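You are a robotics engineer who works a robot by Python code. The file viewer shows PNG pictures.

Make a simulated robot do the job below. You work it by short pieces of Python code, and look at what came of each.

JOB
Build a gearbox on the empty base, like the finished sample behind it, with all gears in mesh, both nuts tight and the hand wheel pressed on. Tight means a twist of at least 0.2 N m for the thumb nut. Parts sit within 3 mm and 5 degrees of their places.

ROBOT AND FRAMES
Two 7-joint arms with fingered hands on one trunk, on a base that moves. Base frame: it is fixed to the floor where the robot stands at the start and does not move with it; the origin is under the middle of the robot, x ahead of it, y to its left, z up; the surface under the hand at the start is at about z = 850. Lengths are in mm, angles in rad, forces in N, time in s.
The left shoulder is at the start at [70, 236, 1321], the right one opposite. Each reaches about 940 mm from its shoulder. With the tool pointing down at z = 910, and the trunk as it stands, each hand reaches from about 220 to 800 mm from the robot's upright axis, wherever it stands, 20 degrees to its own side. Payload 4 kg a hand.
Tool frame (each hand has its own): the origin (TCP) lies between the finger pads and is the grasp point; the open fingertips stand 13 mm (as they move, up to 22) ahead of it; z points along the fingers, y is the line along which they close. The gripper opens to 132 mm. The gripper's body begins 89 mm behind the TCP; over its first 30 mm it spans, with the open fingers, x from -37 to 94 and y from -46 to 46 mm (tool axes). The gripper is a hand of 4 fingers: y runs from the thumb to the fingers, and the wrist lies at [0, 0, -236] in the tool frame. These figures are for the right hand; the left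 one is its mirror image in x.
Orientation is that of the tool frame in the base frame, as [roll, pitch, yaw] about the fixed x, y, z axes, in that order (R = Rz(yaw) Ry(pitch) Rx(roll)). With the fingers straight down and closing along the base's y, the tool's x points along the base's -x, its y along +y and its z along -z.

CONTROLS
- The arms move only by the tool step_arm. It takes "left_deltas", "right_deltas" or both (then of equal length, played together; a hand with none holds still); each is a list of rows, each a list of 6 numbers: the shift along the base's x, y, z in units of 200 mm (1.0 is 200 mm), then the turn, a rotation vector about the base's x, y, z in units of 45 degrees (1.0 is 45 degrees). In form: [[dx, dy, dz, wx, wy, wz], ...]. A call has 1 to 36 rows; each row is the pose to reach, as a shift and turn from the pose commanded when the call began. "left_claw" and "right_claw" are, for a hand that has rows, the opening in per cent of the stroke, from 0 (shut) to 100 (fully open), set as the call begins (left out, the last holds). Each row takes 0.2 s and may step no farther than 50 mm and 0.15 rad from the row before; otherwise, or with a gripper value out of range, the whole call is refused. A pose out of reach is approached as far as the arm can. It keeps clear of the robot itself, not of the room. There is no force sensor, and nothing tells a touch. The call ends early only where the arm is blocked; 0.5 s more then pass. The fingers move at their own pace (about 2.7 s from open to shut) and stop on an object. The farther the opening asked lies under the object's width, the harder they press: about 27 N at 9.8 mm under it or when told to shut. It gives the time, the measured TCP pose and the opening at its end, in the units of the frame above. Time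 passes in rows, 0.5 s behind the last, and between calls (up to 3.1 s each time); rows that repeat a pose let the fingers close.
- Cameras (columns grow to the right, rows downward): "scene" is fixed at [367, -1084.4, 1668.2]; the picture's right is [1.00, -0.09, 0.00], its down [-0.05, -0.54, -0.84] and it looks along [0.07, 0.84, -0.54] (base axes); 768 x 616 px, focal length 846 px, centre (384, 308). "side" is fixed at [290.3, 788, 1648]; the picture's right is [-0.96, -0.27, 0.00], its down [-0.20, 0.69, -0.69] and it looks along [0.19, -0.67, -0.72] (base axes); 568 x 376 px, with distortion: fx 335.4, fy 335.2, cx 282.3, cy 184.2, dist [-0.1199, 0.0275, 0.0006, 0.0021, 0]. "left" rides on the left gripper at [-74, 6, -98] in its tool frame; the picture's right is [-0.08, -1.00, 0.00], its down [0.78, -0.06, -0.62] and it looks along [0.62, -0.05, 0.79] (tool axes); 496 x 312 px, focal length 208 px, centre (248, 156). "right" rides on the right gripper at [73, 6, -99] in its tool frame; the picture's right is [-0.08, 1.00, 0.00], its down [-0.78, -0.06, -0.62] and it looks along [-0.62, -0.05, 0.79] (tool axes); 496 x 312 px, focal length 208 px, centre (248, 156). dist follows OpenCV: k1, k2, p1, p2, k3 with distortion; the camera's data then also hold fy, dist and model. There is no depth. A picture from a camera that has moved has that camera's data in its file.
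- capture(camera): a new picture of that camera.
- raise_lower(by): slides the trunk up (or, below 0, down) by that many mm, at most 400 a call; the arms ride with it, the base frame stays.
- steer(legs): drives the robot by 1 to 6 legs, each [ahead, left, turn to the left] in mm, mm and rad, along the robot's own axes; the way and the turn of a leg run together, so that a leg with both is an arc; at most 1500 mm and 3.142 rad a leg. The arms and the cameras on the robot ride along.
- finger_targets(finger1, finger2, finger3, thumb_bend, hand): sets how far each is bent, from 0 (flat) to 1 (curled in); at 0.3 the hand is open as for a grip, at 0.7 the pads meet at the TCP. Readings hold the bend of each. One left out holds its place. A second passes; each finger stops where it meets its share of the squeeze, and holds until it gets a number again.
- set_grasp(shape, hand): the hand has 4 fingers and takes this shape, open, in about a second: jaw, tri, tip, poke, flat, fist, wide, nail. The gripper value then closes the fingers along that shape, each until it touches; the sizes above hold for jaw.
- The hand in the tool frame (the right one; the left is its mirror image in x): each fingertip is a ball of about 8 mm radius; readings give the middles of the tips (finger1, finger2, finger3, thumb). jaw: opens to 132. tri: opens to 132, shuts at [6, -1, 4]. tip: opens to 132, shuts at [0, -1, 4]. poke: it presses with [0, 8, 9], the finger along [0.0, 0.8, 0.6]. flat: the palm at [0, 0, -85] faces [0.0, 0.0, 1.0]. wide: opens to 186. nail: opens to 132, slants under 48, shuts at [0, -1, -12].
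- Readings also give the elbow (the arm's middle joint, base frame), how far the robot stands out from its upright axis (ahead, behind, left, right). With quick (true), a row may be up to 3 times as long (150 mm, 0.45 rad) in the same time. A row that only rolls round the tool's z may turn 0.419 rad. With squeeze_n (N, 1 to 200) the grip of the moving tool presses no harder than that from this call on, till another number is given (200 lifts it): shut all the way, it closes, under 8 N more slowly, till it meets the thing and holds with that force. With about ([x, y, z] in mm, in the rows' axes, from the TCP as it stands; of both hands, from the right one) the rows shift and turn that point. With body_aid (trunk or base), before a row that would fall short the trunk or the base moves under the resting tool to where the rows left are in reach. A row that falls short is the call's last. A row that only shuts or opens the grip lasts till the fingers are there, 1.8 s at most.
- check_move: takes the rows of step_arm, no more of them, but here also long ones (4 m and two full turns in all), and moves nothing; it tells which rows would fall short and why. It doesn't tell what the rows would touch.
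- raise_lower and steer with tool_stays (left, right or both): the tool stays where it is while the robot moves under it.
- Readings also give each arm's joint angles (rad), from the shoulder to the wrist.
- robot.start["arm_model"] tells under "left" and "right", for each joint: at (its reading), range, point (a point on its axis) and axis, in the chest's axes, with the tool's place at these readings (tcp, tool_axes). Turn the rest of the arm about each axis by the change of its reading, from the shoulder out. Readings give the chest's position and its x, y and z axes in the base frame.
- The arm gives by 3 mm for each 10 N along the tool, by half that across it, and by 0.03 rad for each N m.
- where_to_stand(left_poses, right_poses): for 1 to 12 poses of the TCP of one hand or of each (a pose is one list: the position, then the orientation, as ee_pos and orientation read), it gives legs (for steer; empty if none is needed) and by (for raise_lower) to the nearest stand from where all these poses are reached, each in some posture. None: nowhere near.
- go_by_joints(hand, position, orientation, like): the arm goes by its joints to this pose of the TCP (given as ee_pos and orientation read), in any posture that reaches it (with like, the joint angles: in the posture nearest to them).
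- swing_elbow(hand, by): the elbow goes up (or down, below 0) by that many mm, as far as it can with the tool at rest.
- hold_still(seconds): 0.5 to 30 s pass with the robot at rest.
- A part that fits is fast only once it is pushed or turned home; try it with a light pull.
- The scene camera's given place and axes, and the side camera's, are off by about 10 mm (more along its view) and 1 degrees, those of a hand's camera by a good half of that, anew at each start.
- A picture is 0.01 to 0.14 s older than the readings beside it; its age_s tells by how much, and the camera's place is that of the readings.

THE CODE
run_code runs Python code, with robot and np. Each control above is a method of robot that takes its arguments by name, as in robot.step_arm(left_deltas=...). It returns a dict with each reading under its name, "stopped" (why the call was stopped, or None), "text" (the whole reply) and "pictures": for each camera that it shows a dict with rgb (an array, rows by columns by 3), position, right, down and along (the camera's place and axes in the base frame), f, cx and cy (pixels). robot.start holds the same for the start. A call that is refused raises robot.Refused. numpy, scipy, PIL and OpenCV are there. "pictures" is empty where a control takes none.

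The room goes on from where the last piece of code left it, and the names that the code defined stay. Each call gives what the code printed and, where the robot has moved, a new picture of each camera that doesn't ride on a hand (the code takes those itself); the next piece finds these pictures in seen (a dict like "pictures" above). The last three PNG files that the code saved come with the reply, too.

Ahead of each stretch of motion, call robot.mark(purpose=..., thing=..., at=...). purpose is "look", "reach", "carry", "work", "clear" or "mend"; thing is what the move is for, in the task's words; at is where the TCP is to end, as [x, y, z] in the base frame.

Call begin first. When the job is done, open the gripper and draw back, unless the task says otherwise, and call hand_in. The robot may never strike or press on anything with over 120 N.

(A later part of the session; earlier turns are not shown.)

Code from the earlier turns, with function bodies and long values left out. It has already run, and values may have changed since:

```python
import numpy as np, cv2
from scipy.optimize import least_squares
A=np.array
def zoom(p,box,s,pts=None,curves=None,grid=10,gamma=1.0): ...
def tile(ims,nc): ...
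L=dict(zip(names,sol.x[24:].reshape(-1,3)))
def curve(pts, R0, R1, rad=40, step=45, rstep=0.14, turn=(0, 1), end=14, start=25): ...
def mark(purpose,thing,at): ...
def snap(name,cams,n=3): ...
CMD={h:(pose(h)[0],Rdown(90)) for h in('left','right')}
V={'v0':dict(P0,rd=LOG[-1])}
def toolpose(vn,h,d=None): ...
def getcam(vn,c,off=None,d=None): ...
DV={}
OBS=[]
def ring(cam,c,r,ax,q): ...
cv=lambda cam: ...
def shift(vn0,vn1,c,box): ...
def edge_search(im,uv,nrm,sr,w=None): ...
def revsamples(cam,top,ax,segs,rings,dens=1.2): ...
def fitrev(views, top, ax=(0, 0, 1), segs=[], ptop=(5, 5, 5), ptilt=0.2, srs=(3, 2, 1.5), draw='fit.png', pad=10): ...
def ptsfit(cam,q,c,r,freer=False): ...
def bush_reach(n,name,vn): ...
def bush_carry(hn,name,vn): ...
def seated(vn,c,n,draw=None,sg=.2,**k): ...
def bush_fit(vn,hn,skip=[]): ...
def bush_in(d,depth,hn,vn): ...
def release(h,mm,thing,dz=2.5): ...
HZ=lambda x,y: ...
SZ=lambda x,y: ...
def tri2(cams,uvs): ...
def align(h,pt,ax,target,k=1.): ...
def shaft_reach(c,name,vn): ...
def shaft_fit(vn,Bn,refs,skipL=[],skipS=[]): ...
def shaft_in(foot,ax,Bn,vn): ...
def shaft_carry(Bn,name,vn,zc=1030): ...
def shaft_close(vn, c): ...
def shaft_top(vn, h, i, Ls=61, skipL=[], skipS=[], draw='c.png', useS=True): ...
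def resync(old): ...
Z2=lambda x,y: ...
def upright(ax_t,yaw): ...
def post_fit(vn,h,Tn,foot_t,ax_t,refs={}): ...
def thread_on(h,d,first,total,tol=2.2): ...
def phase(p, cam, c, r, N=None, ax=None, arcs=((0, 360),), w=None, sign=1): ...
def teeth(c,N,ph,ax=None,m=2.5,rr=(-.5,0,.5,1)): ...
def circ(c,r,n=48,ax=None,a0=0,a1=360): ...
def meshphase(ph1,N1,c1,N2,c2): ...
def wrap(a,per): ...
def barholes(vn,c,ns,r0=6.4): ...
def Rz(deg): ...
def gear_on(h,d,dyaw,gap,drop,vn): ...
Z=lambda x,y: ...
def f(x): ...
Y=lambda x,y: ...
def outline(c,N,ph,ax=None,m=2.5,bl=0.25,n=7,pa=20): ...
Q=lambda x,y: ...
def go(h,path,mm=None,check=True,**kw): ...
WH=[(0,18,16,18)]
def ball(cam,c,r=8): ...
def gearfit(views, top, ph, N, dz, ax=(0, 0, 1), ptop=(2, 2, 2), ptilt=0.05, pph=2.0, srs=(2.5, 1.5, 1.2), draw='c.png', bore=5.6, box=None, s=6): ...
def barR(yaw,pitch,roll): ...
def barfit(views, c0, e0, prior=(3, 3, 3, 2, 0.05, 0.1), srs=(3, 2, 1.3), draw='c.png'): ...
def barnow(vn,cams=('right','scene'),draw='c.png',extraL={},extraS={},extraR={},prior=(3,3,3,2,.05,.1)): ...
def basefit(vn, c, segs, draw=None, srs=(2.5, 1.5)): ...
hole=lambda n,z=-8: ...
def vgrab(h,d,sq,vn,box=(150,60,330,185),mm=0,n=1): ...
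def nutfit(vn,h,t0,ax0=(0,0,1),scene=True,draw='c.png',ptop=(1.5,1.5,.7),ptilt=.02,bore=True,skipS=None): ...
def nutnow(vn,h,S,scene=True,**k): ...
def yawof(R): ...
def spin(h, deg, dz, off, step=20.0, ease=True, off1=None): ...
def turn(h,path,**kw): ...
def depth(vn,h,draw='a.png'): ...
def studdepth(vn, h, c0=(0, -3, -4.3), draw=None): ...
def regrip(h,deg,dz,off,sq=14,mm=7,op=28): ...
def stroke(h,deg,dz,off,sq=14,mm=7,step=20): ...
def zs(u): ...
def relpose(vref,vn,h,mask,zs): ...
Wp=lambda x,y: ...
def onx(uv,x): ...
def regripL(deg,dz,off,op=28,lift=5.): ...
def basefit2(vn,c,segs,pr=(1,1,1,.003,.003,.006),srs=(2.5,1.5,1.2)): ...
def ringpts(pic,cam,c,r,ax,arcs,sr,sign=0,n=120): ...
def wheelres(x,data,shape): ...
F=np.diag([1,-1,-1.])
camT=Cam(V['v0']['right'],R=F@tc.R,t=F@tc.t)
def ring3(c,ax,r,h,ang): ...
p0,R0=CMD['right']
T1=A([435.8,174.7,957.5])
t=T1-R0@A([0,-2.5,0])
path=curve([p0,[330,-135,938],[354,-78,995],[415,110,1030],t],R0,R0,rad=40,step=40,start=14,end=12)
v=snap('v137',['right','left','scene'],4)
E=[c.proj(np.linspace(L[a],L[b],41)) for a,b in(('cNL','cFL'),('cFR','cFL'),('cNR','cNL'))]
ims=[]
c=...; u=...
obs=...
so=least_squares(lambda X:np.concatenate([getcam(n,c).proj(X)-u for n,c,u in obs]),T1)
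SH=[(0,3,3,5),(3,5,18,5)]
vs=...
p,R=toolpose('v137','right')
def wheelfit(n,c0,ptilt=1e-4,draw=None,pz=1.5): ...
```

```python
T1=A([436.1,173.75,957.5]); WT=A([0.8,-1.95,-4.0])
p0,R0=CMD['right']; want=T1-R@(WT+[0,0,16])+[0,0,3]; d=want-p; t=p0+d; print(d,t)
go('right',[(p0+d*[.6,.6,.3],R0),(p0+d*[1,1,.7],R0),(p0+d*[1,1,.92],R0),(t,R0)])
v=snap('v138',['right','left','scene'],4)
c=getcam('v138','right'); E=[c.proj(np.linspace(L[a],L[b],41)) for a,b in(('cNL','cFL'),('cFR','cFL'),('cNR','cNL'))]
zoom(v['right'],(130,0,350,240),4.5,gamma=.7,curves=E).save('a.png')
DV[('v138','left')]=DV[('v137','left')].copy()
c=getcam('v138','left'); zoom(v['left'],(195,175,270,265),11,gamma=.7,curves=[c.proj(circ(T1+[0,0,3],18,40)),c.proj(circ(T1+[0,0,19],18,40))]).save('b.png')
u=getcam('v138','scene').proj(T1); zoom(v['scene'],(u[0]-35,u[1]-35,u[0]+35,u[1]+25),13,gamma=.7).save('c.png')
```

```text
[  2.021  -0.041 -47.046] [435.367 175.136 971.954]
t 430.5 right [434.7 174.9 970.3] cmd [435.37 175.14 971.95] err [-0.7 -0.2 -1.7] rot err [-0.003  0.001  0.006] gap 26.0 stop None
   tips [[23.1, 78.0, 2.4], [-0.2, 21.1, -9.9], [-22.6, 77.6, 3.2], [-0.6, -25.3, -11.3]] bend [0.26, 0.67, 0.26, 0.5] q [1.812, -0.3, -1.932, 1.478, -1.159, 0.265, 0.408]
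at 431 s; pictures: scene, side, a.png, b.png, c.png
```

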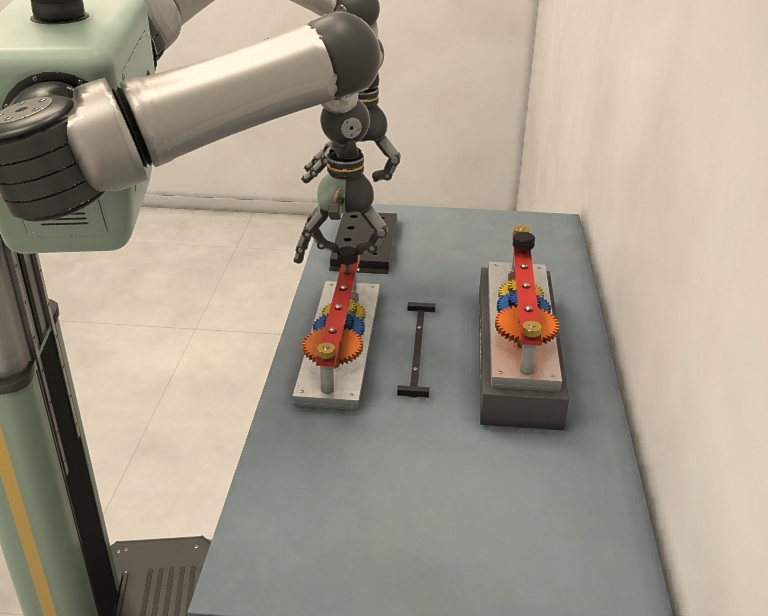

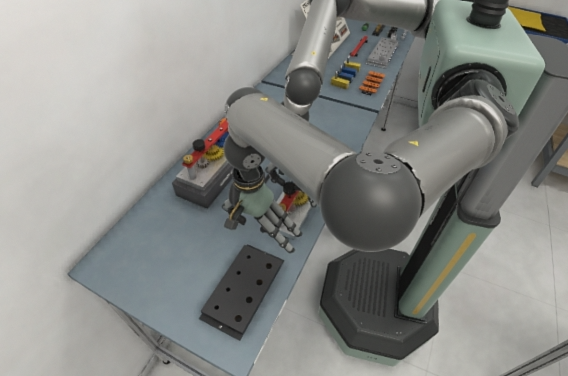

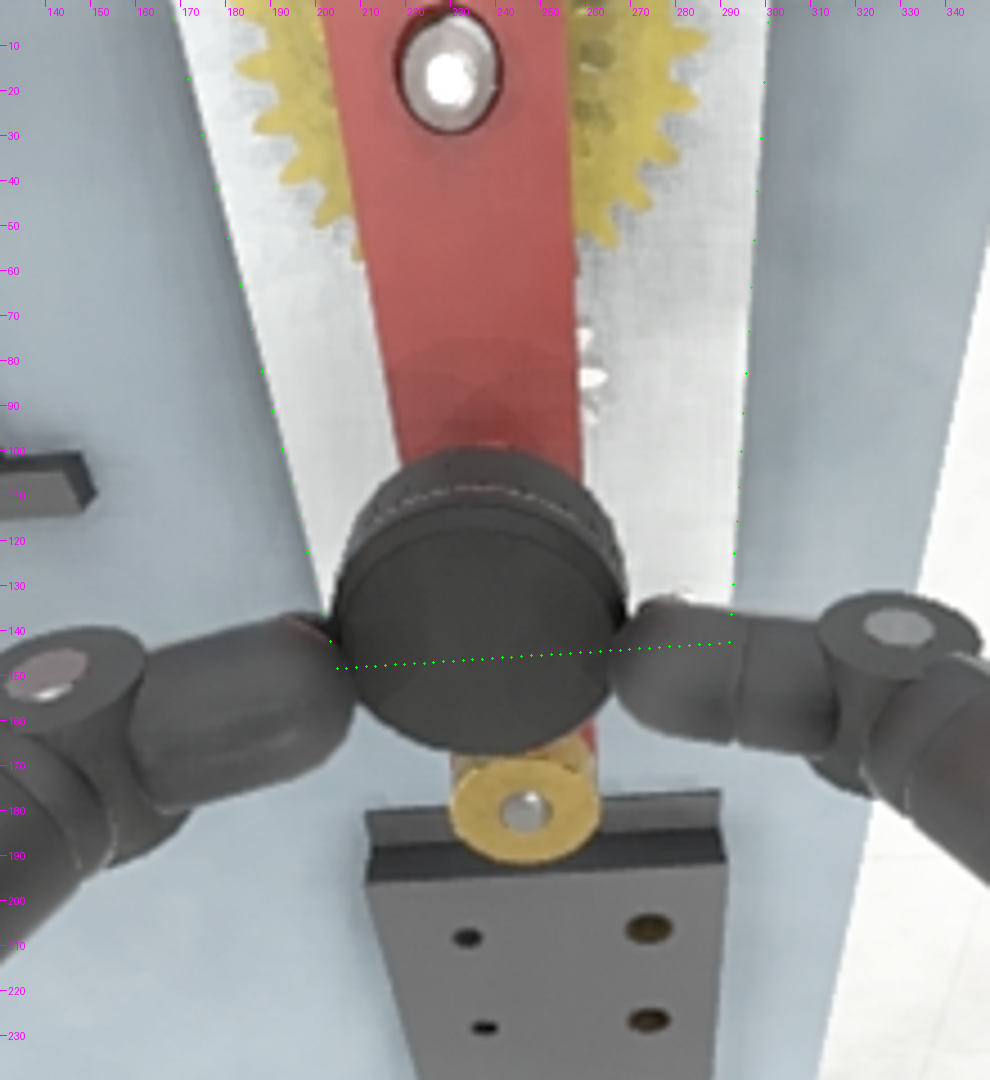

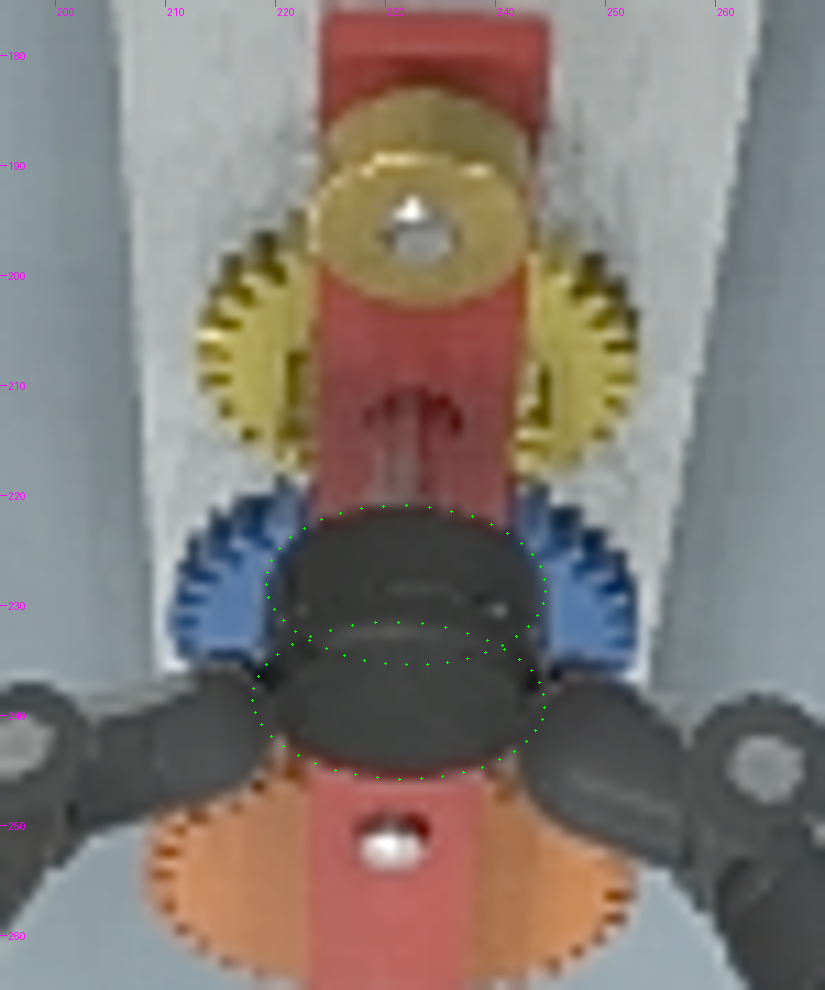

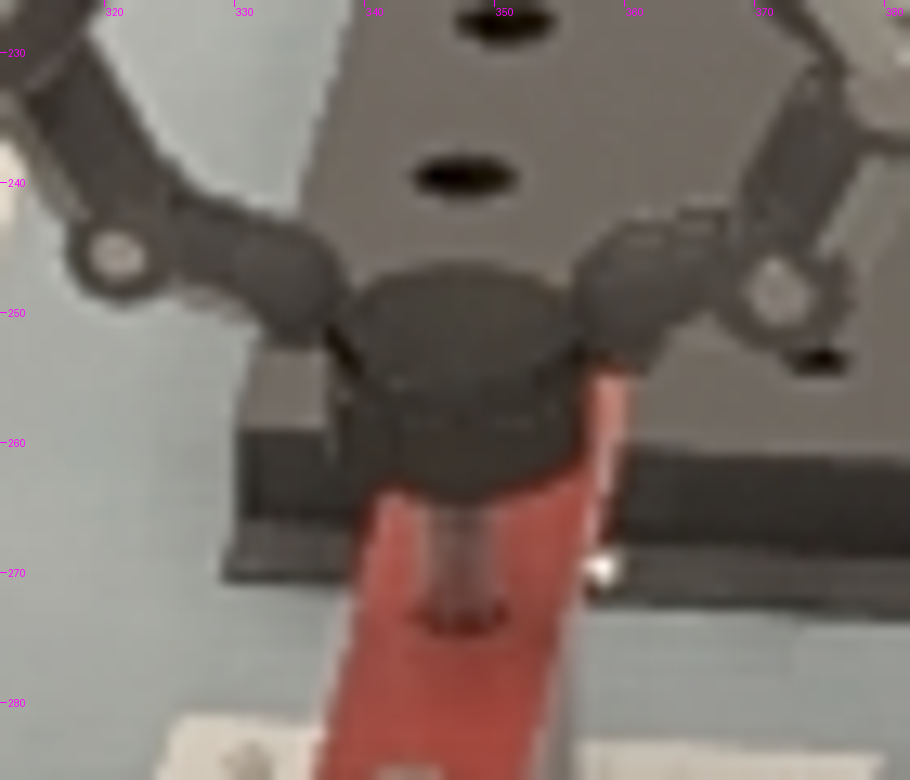

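```python
def wheelworld(n,c0,draw='a.png',scene=True):
    cl=getcam(n,'left'); ul=cl.proj(c0); cs=getcam(n,'scene'); us=cs.proj(c0)
    vs=[dict(p=V[n]['left'],cam=cl,skip=[(0,ul[1]-3,ul[0]-9,ul[1]+10),(ul[0]+10,ul[1]-3,500,ul[1]+10)])]
    if scene: vs.append(dict(p=V[n]['scene'],cam=cs,k=.7,skip=[(0,0,800,us[1]+9)]))
    return fitrev(vs,c0,segs=WH,ptop=(2,2,2),ptilt=.01,srs=(2,1.5,1.2),draw=draw)
OBSbak=list(OBS)
basefit2('v138','right',[('cNL','cNR',.03,.38),('cFL','cFR',.06,.38)],srs=(2.5,1.5,1.2),pr=(1,1,1,.002,.002,.006))
c=getcam('v138','right')
nt,_=fitrev([dict(p=V['v138']['right'],cam=c,rings=[(0,13,[(0,360)])],skip=[(0,0,500,171)])],A([446.15,228.14,948.7]),ptop=(2,2,.05),ptilt=1e-4,draw=None)
p,R=toolpose('v138','right'); w,a=wheelfit('v138',WT); wt=F@w
print('tool',p.round(2),'nut resid',(nt-[446.15,228.14,948.7]).round(2),'wheel ring',(p+R@wt).round(2),'T1',T1)
wheelworld('v138',T1+[0,0,19])
```

```text
v138 d [ 0.14 -0.03  1.43] [-0.  -0.1  0.3] mad 0.1 231
fit top [445.68 227.34 948.71] tilt [-0. -0.] sd [0.116 0.144 0.05  0.    0.   ] mad 0.23
fit top [0.69 1.98 3.32] tilt [0. 0.] sd [0.122 0.066 0.182 0.    0.   ] mad 0.16
tool [434.84 174.87 971.73] nut resid [-0.47 -0.8   0.01] wheel ring [436.66 173.84 975.06] T1 [436.1  173.75 957.5 ]
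fit top [436.41 173.77 976.5 ] tilt [0.002 0.002] sd [0.21  0.297 0.194 0.009 0.008] mad 0.12
at 431 s; pictures: a.png
```

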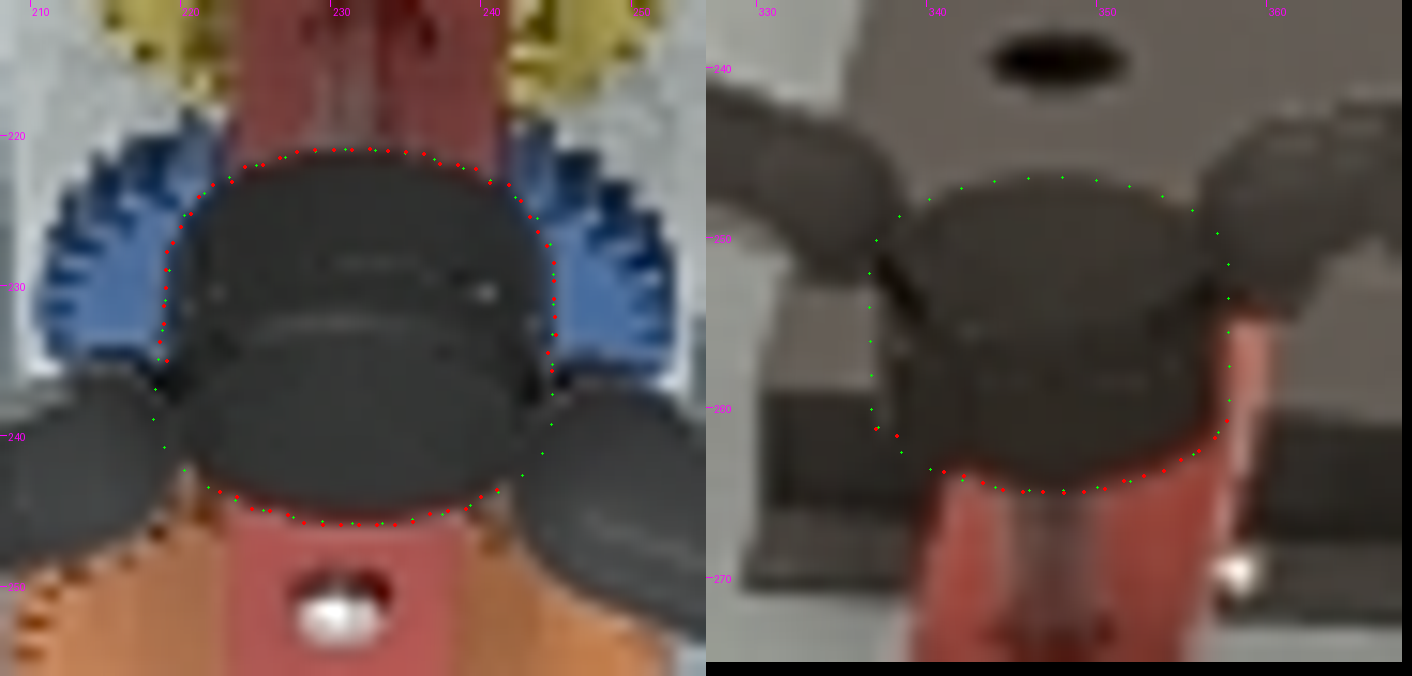

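```python
p0,R0=CMD['right']; t=p0+[-.3,0,-15.5]
mark('work','hand wheel',t)
go('right',[(p0+[-.3,0,-z],R0) for z in(2.5,5,8,11,13.5,15.5)])
v=snap('v139',['right','left','scene'],4); DV[('v139','left')]=DV[('v137','left')].copy()
w,a=wheelfit('v139',WT,.05)
wheelworld('v139',T1+[0,0,6],draw='b.png')
zoom(v['right'],(130,0,350,240),4.5,gamma=.7).save('a.png')
u=getcam('v139','scene').proj(T1); zoom(v['scene'],(u[0]-35,u[1]-35,u[0]+35,u[1]+25),13,gamma=.7).save('c.png')
```

```text
t 432.0 right [435.4 176.5 960.8] cmd [435.07 175.14 956.45] err [0.3 1.4 4.3] rot err [-0.    -0.002  0.006] gap 26.3 stop None
   tips [[23.1, 78.0, 2.4], [0.1, 20.8, -11.3], [-22.6, 77.6, 3.2], [-0.6, -25.3, -11.3]] bend [0.26, 0.68, 0.26, 0.5] q [1.791, -0.307, -1.948, 1.47, -1.147, 0.246, 0.405]
fit top [1.02 1.87 3.88] tilt [-0.009  0.017] sd [0.129 0.097 0.251 0.013 0.009] mad 0.24
fit top [435.55 173.94 965.96] tilt [0.003 0.007] sd [0.256 0.307 0.211 0.009 0.009] mad 0.21
at 432 s; pictures: scene, side, b.png, a.png, c.png
```

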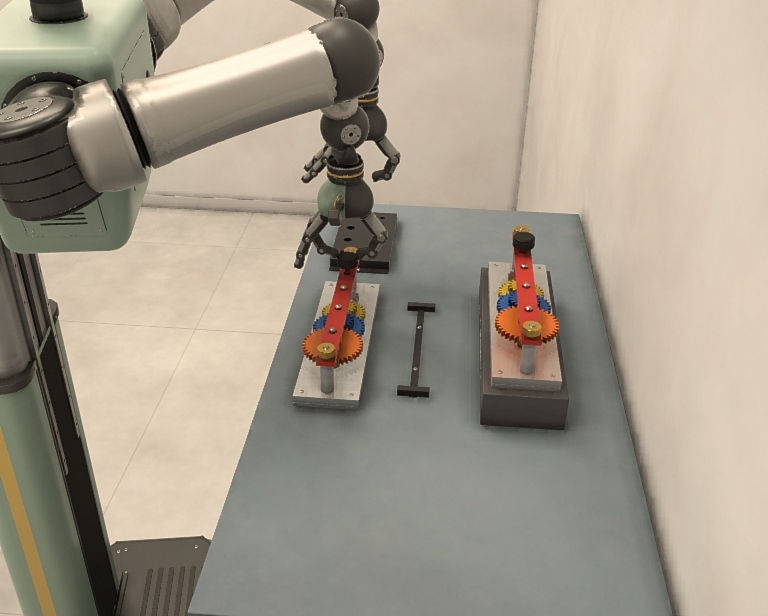

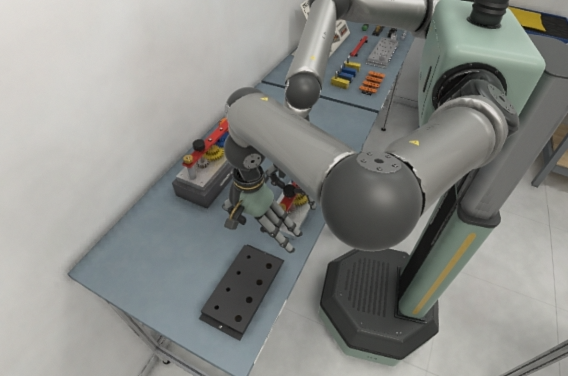

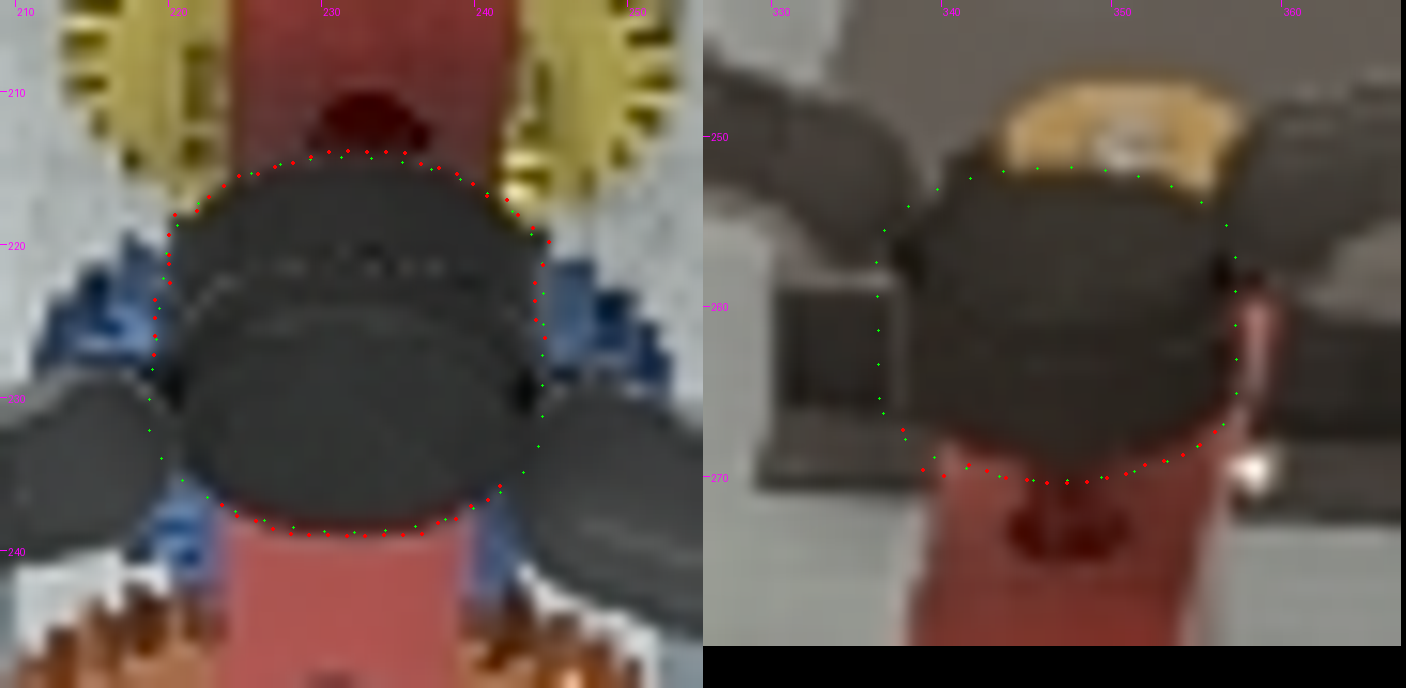

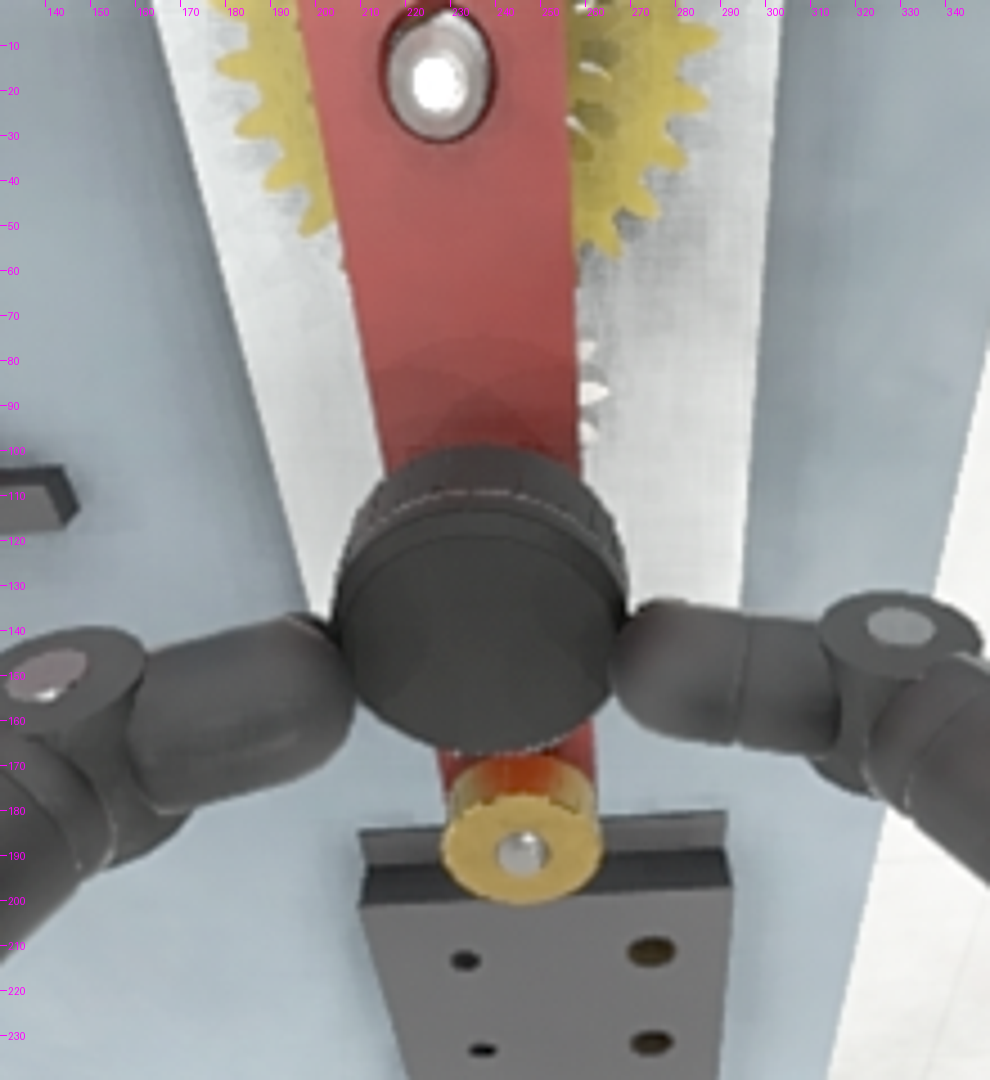

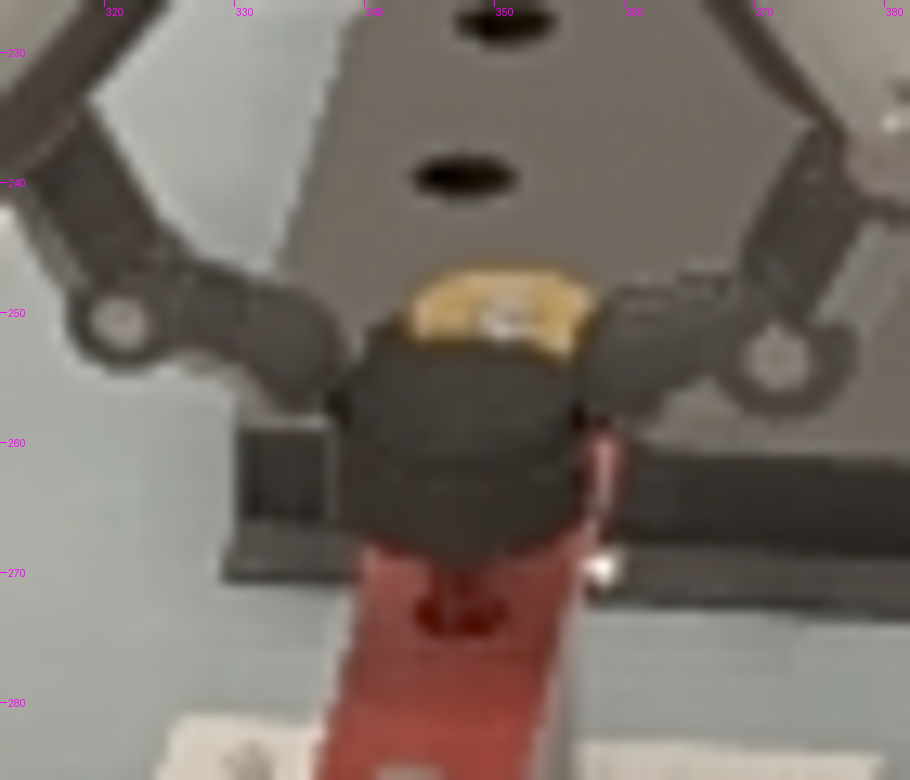

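```python
p0,R0=CMD['right']
mark('work','hand wheel',[p0[0],p0[1],957])
go('right',[(p0+[0,0,-z],R0) for z in(1,3,5,7)],mm=0,squeeze_n=27)
v=snap('v140',['right','left','scene'],4); DV[('v140','left')]=DV[('v137','left')].copy()
w,a=wheelfit('v140',WT,.05)
wheelworld('v140',T1+[0,0,6],draw='b.png')
zoom(v['right'],(130,0,350,240),4.5,gamma=.7).save('a.png')
u=getcam('v140','scene').proj(T1); zoom(v['scene'],(u[0]-35,u[1]-35,u[0]+35,u[1]+25),13,gamma=.7).save('c.png')
```

```text
t 432.9 right [435.3 176.4 957.4] cmd [435.07 175.14 949.45] err [0.2 1.3 7.9] rot err [ 0.001 -0.002  0.006] gap 26.3 stop None
   tips [[23.1, 78.0, 2.4], [0.1, 20.8, -11.3], [-23.7, 77.9, 3.6], [-0.6, -25.3, -11.3]] bend [0.26, 0.68, 0.26, 0.5] q [1.78, -0.311, -1.955, 1.461, -1.143, 0.241, 0.403]
fit top [0.93 1.89 3.87] tilt [-0.017  0.02 ] sd [0.13  0.096 0.25  0.013 0.009] mad 0.23
fit top [437.6  175.56 961.59] tilt [-0.     0.007] sd [0.211 0.298 0.208 0.009 0.009] mad 0.19
at 433 s; pictures: scene, side, b.png, a.png, c.png
```

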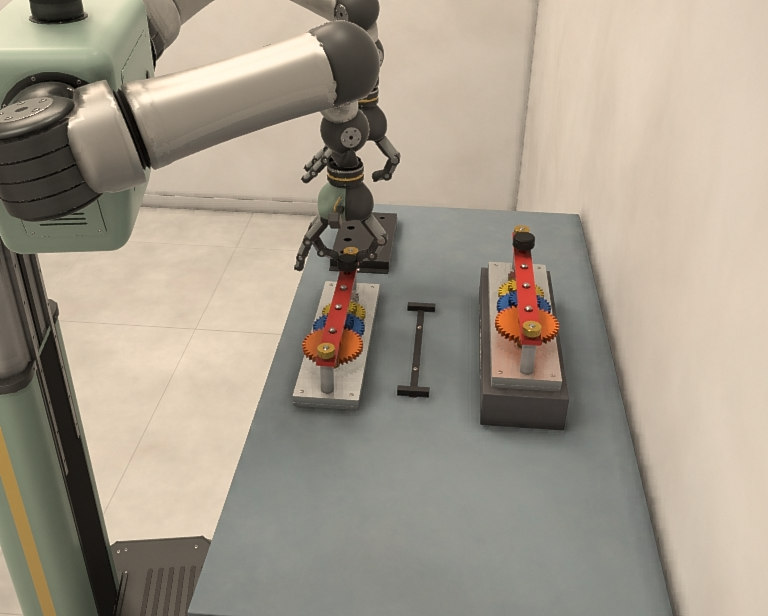

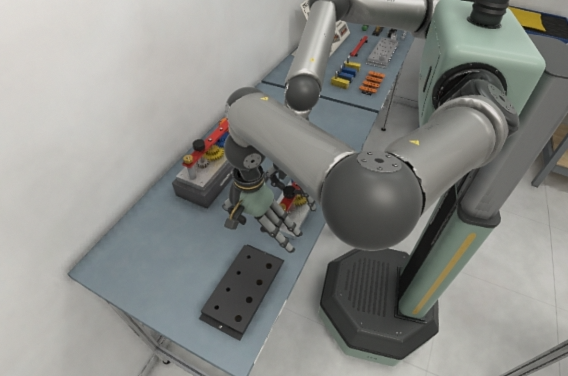

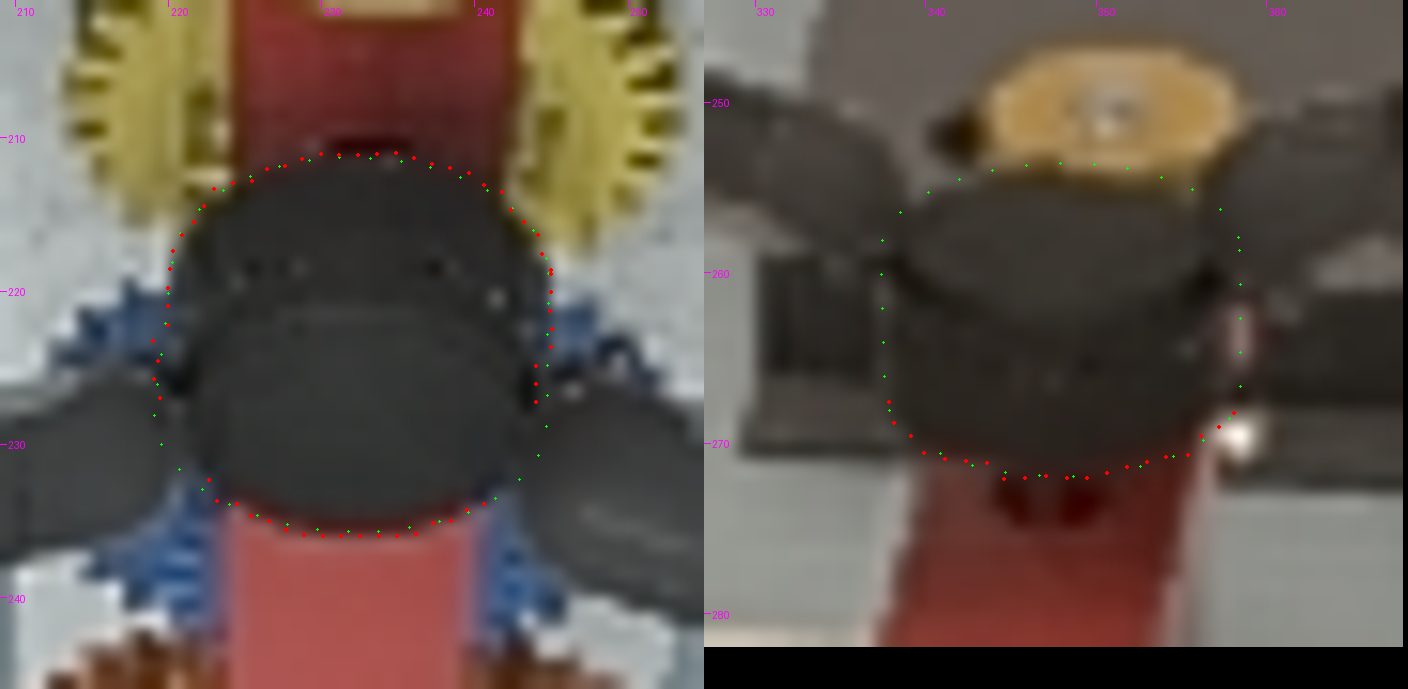

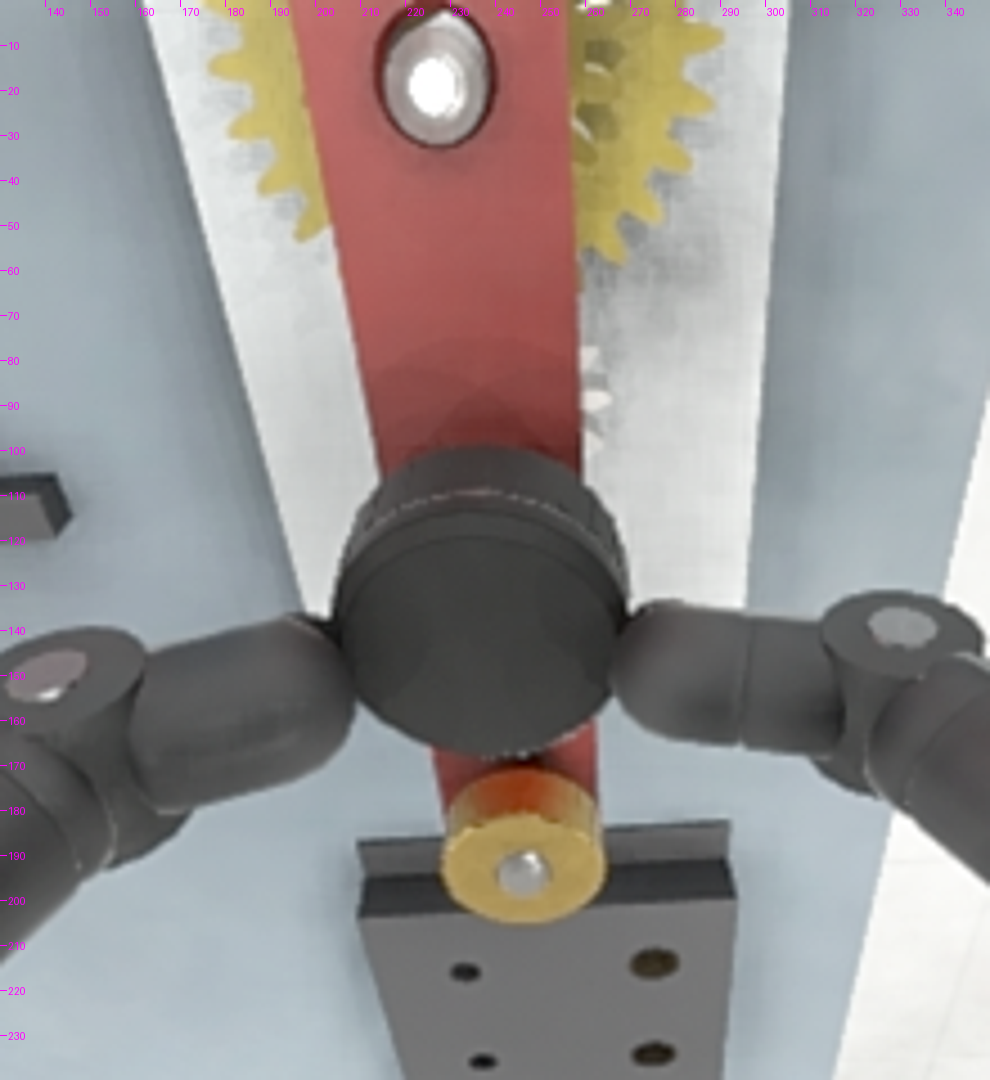

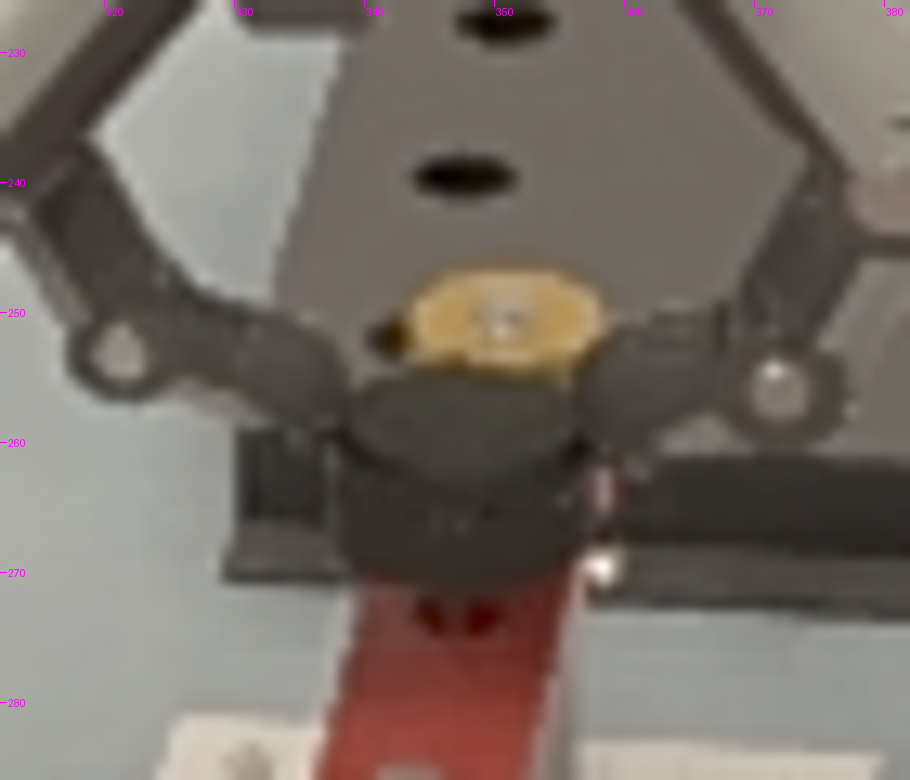

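```python
p0,R0=CMD['right']
go('right',[(p0+[0,0,-z],R0) for z in(2,4,6)])
v=snap('v141',['right','left','scene'],4); DV[('v141','left')]=DV[('v137','left')].copy()
def nutpx(n):
    im=V[n]['right']['f32']; y=(im[...,0]+im[...,1])/2-im[...,2]; col=y[185:215,240:252].mean(1); gr=np.gradient(col); i=int(np.argmin(gr[8:-1]))+8
    return 185+i+.5+(gr[i-1]-gr[i+1])/(2*(gr[i-1]-2*gr[i]+gr[i+1]))
for n in('v138','v139','v140','v141'):
    c=getcam(n,'right',d=np.zeros(6)); import io,contextlib
    with contextlib.redirect_stdout(io.StringIO()):
        nt,_=fitrev([dict(p=V[n]['right'],cam=c,rings=[(0,13,[(0,360)])],skip=[(0,0,500,c.proj(A([446.15,228.14,948.7]))[1]-6)])],A([446.15,228.14,948.7]),ptop=(2,2,.05),ptilt=1e-4,draw=None)
    print(n,'nut px',c.proj(nt).round(2))
w,a=wheelfit('v141',WT,.05)
wheelworld('v141',T1+[0,0,4],draw='b.png')
tile([zoom(V[n]['right'],(195,90,285,215),6,gamma=.7) for n in('v140','v141')],2).save('a.png')
u=getcam('v140','scene').proj(T1); tile([zoom(V[n]['scene'],(u[0]-20,u[1]-20,u[0]+20,u[1]+20),13,gamma=.7) for n in('v140','v141')],2).save('c.png')
```

```text
t 433.9 right [435.8 176.6 953.5] cmd [435.07 175.14 943.45] err [ 0.7  1.5 10. ] rot err [ 0.    -0.004  0.006] gap 29.3 stop None
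   tips [[23.1, 78.0, 2.4], [-0.5, 21.5, -11.8], [-23.7, 77.9, 3.6], [0.0, -26.4, -12.7]] bend [0.26, 0.68, 0.26, 0.47] q [1.775, -0.314, -1.96, 1.45, -1.141, 0.239, 0.398]
v138 nut px [246.68 180.38]
v139 nut px [246.01 189.41]
v140 nut px [246.35 193.91]
v141 nut px [246.9  195.41]
fit top [1.   2.13 5.26] tilt [-0.02   0.024] sd [0.126 0.101 0.241 0.012 0.009] mad 0.19
fit top [438.29 175.19 961.26] tilt [0.001 0.007] sd [0.229 0.291 0.204 0.009 0.009] mad 0.21
at 434 s; pictures: scene, side, b.png, a.png, c.png
```

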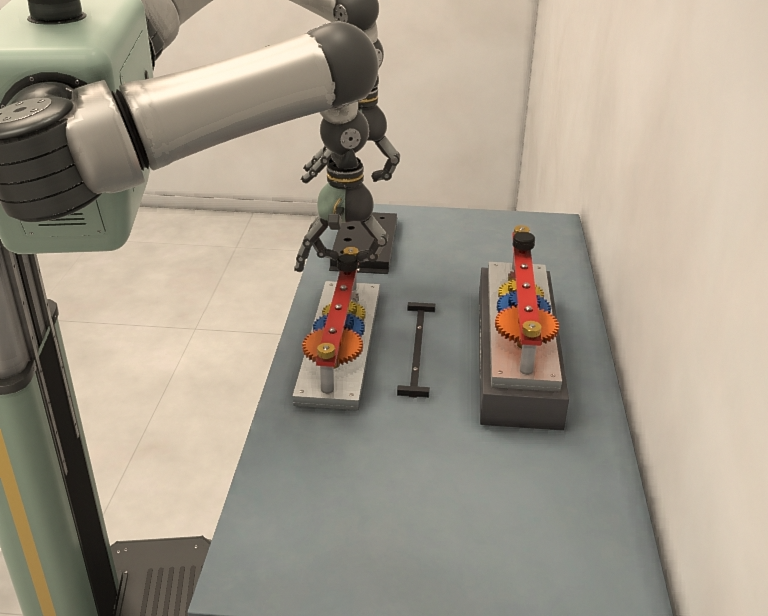

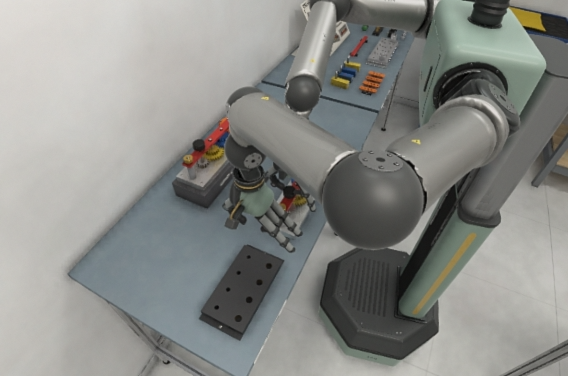

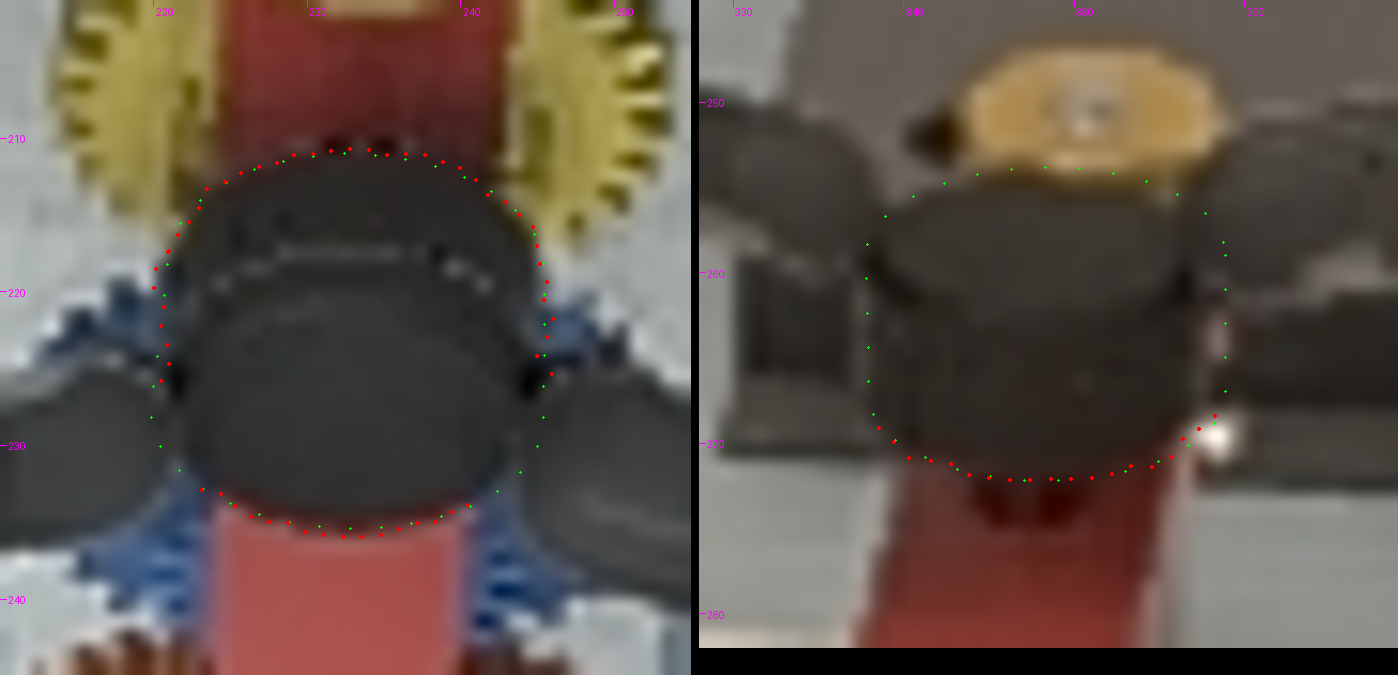

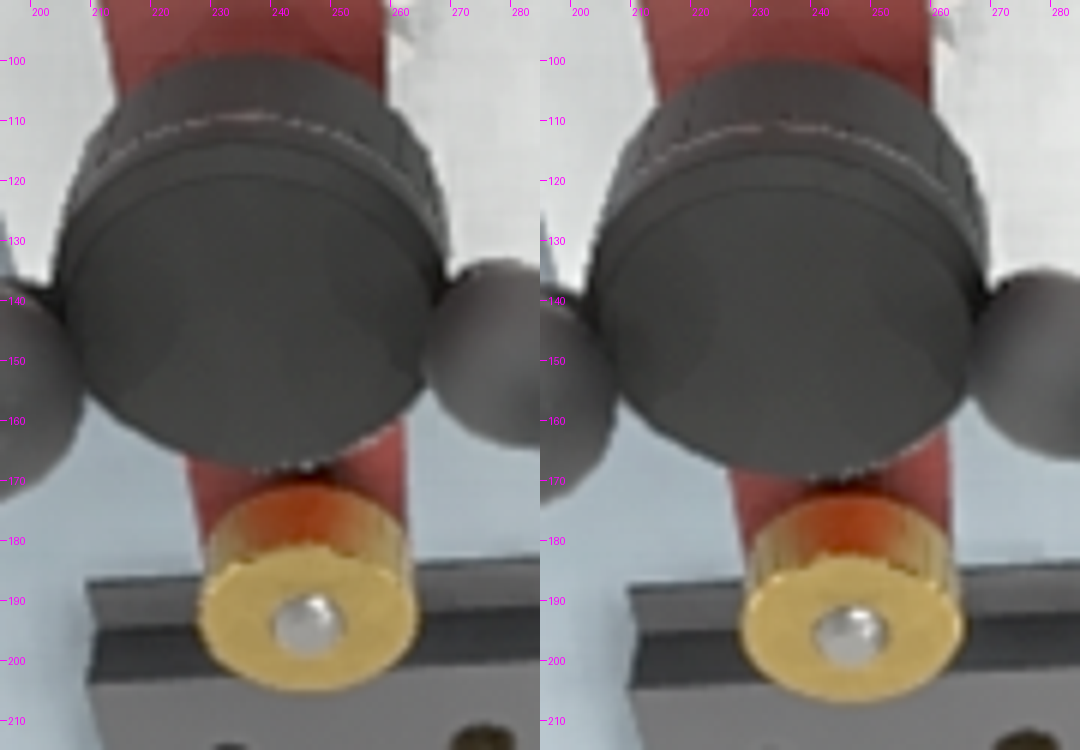

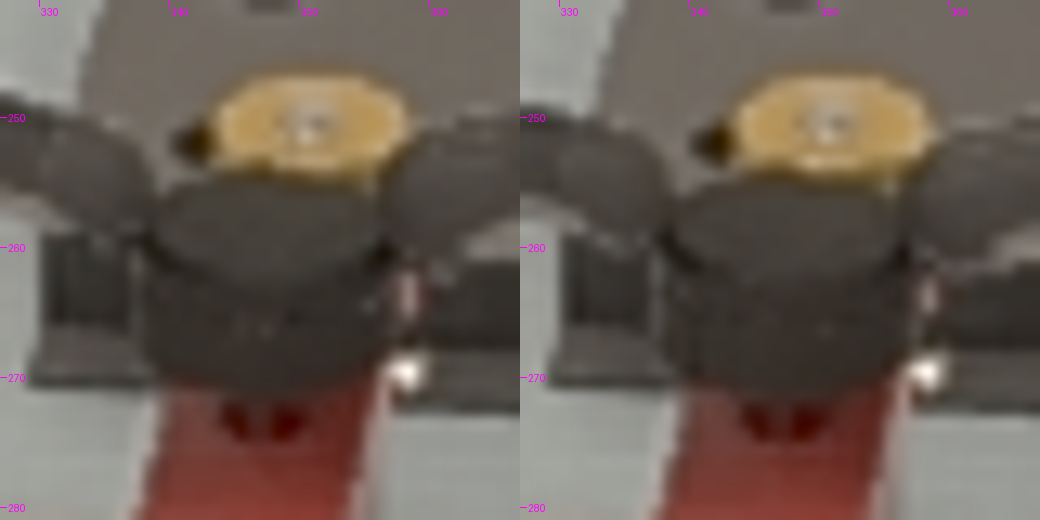

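```python
p0,R0=CMD['right']
mark('work','hand wheel',[p0[0],p0[1],960.5])
go('right',[(A([p0[0],p0[1],z]),R0) for z in(948,953,957,959,960.5)])
v=snap('v142',['right','left','scene'],4); DV[('v142','left')]=DV[('v137','left')].copy()
w,a=wheelfit('v142',WT,.05)
wheelworld('v142',T1+[0,0,5],draw='b.png')
tile([zoom(V[n]['right'],(195,40,295,215),5,gamma=.9) for n in('v139','v141','v142')],3).save('a.png')
u=getcam('v140','scene').proj(T1); tile([zoom(V[n]['scene'],(u[0]-20,u[1]-20,u[0]+25,u[1]+50),11,gamma=.7) for n in('v141','v142')],2).save('c.png')
```

```text
t 435.2 right [436.  176.1 959.2] cmd [435.07 175.14 960.5 ] err [ 0.9  1.  -1.3] rot err [-0.002  0.001  0.006] gap 25.3 stop None
   tips [[23.4, 76.8, 3.8], [0.4, 19.7, -10.7], [-23.1, 76.6, 4.7], [-0.1, -26.0, -11.2]] bend [0.27, 0.68, 0.28, 0.5] q [1.787, -0.307, -1.944, 1.466, -1.154, 0.248, 0.403]
fit top [1.13 2.36 3.78] tilt [-0.011  0.032] sd [0.127 0.098 0.246 0.012 0.009] mad 0.25
fit top [436.73 172.58 963.19] tilt [0.001 0.009] sd [0.259 0.329 0.225 0.01  0.009] mad 0.28
at 436 s; pictures: scene, side, b.png, a.png, c.png
```

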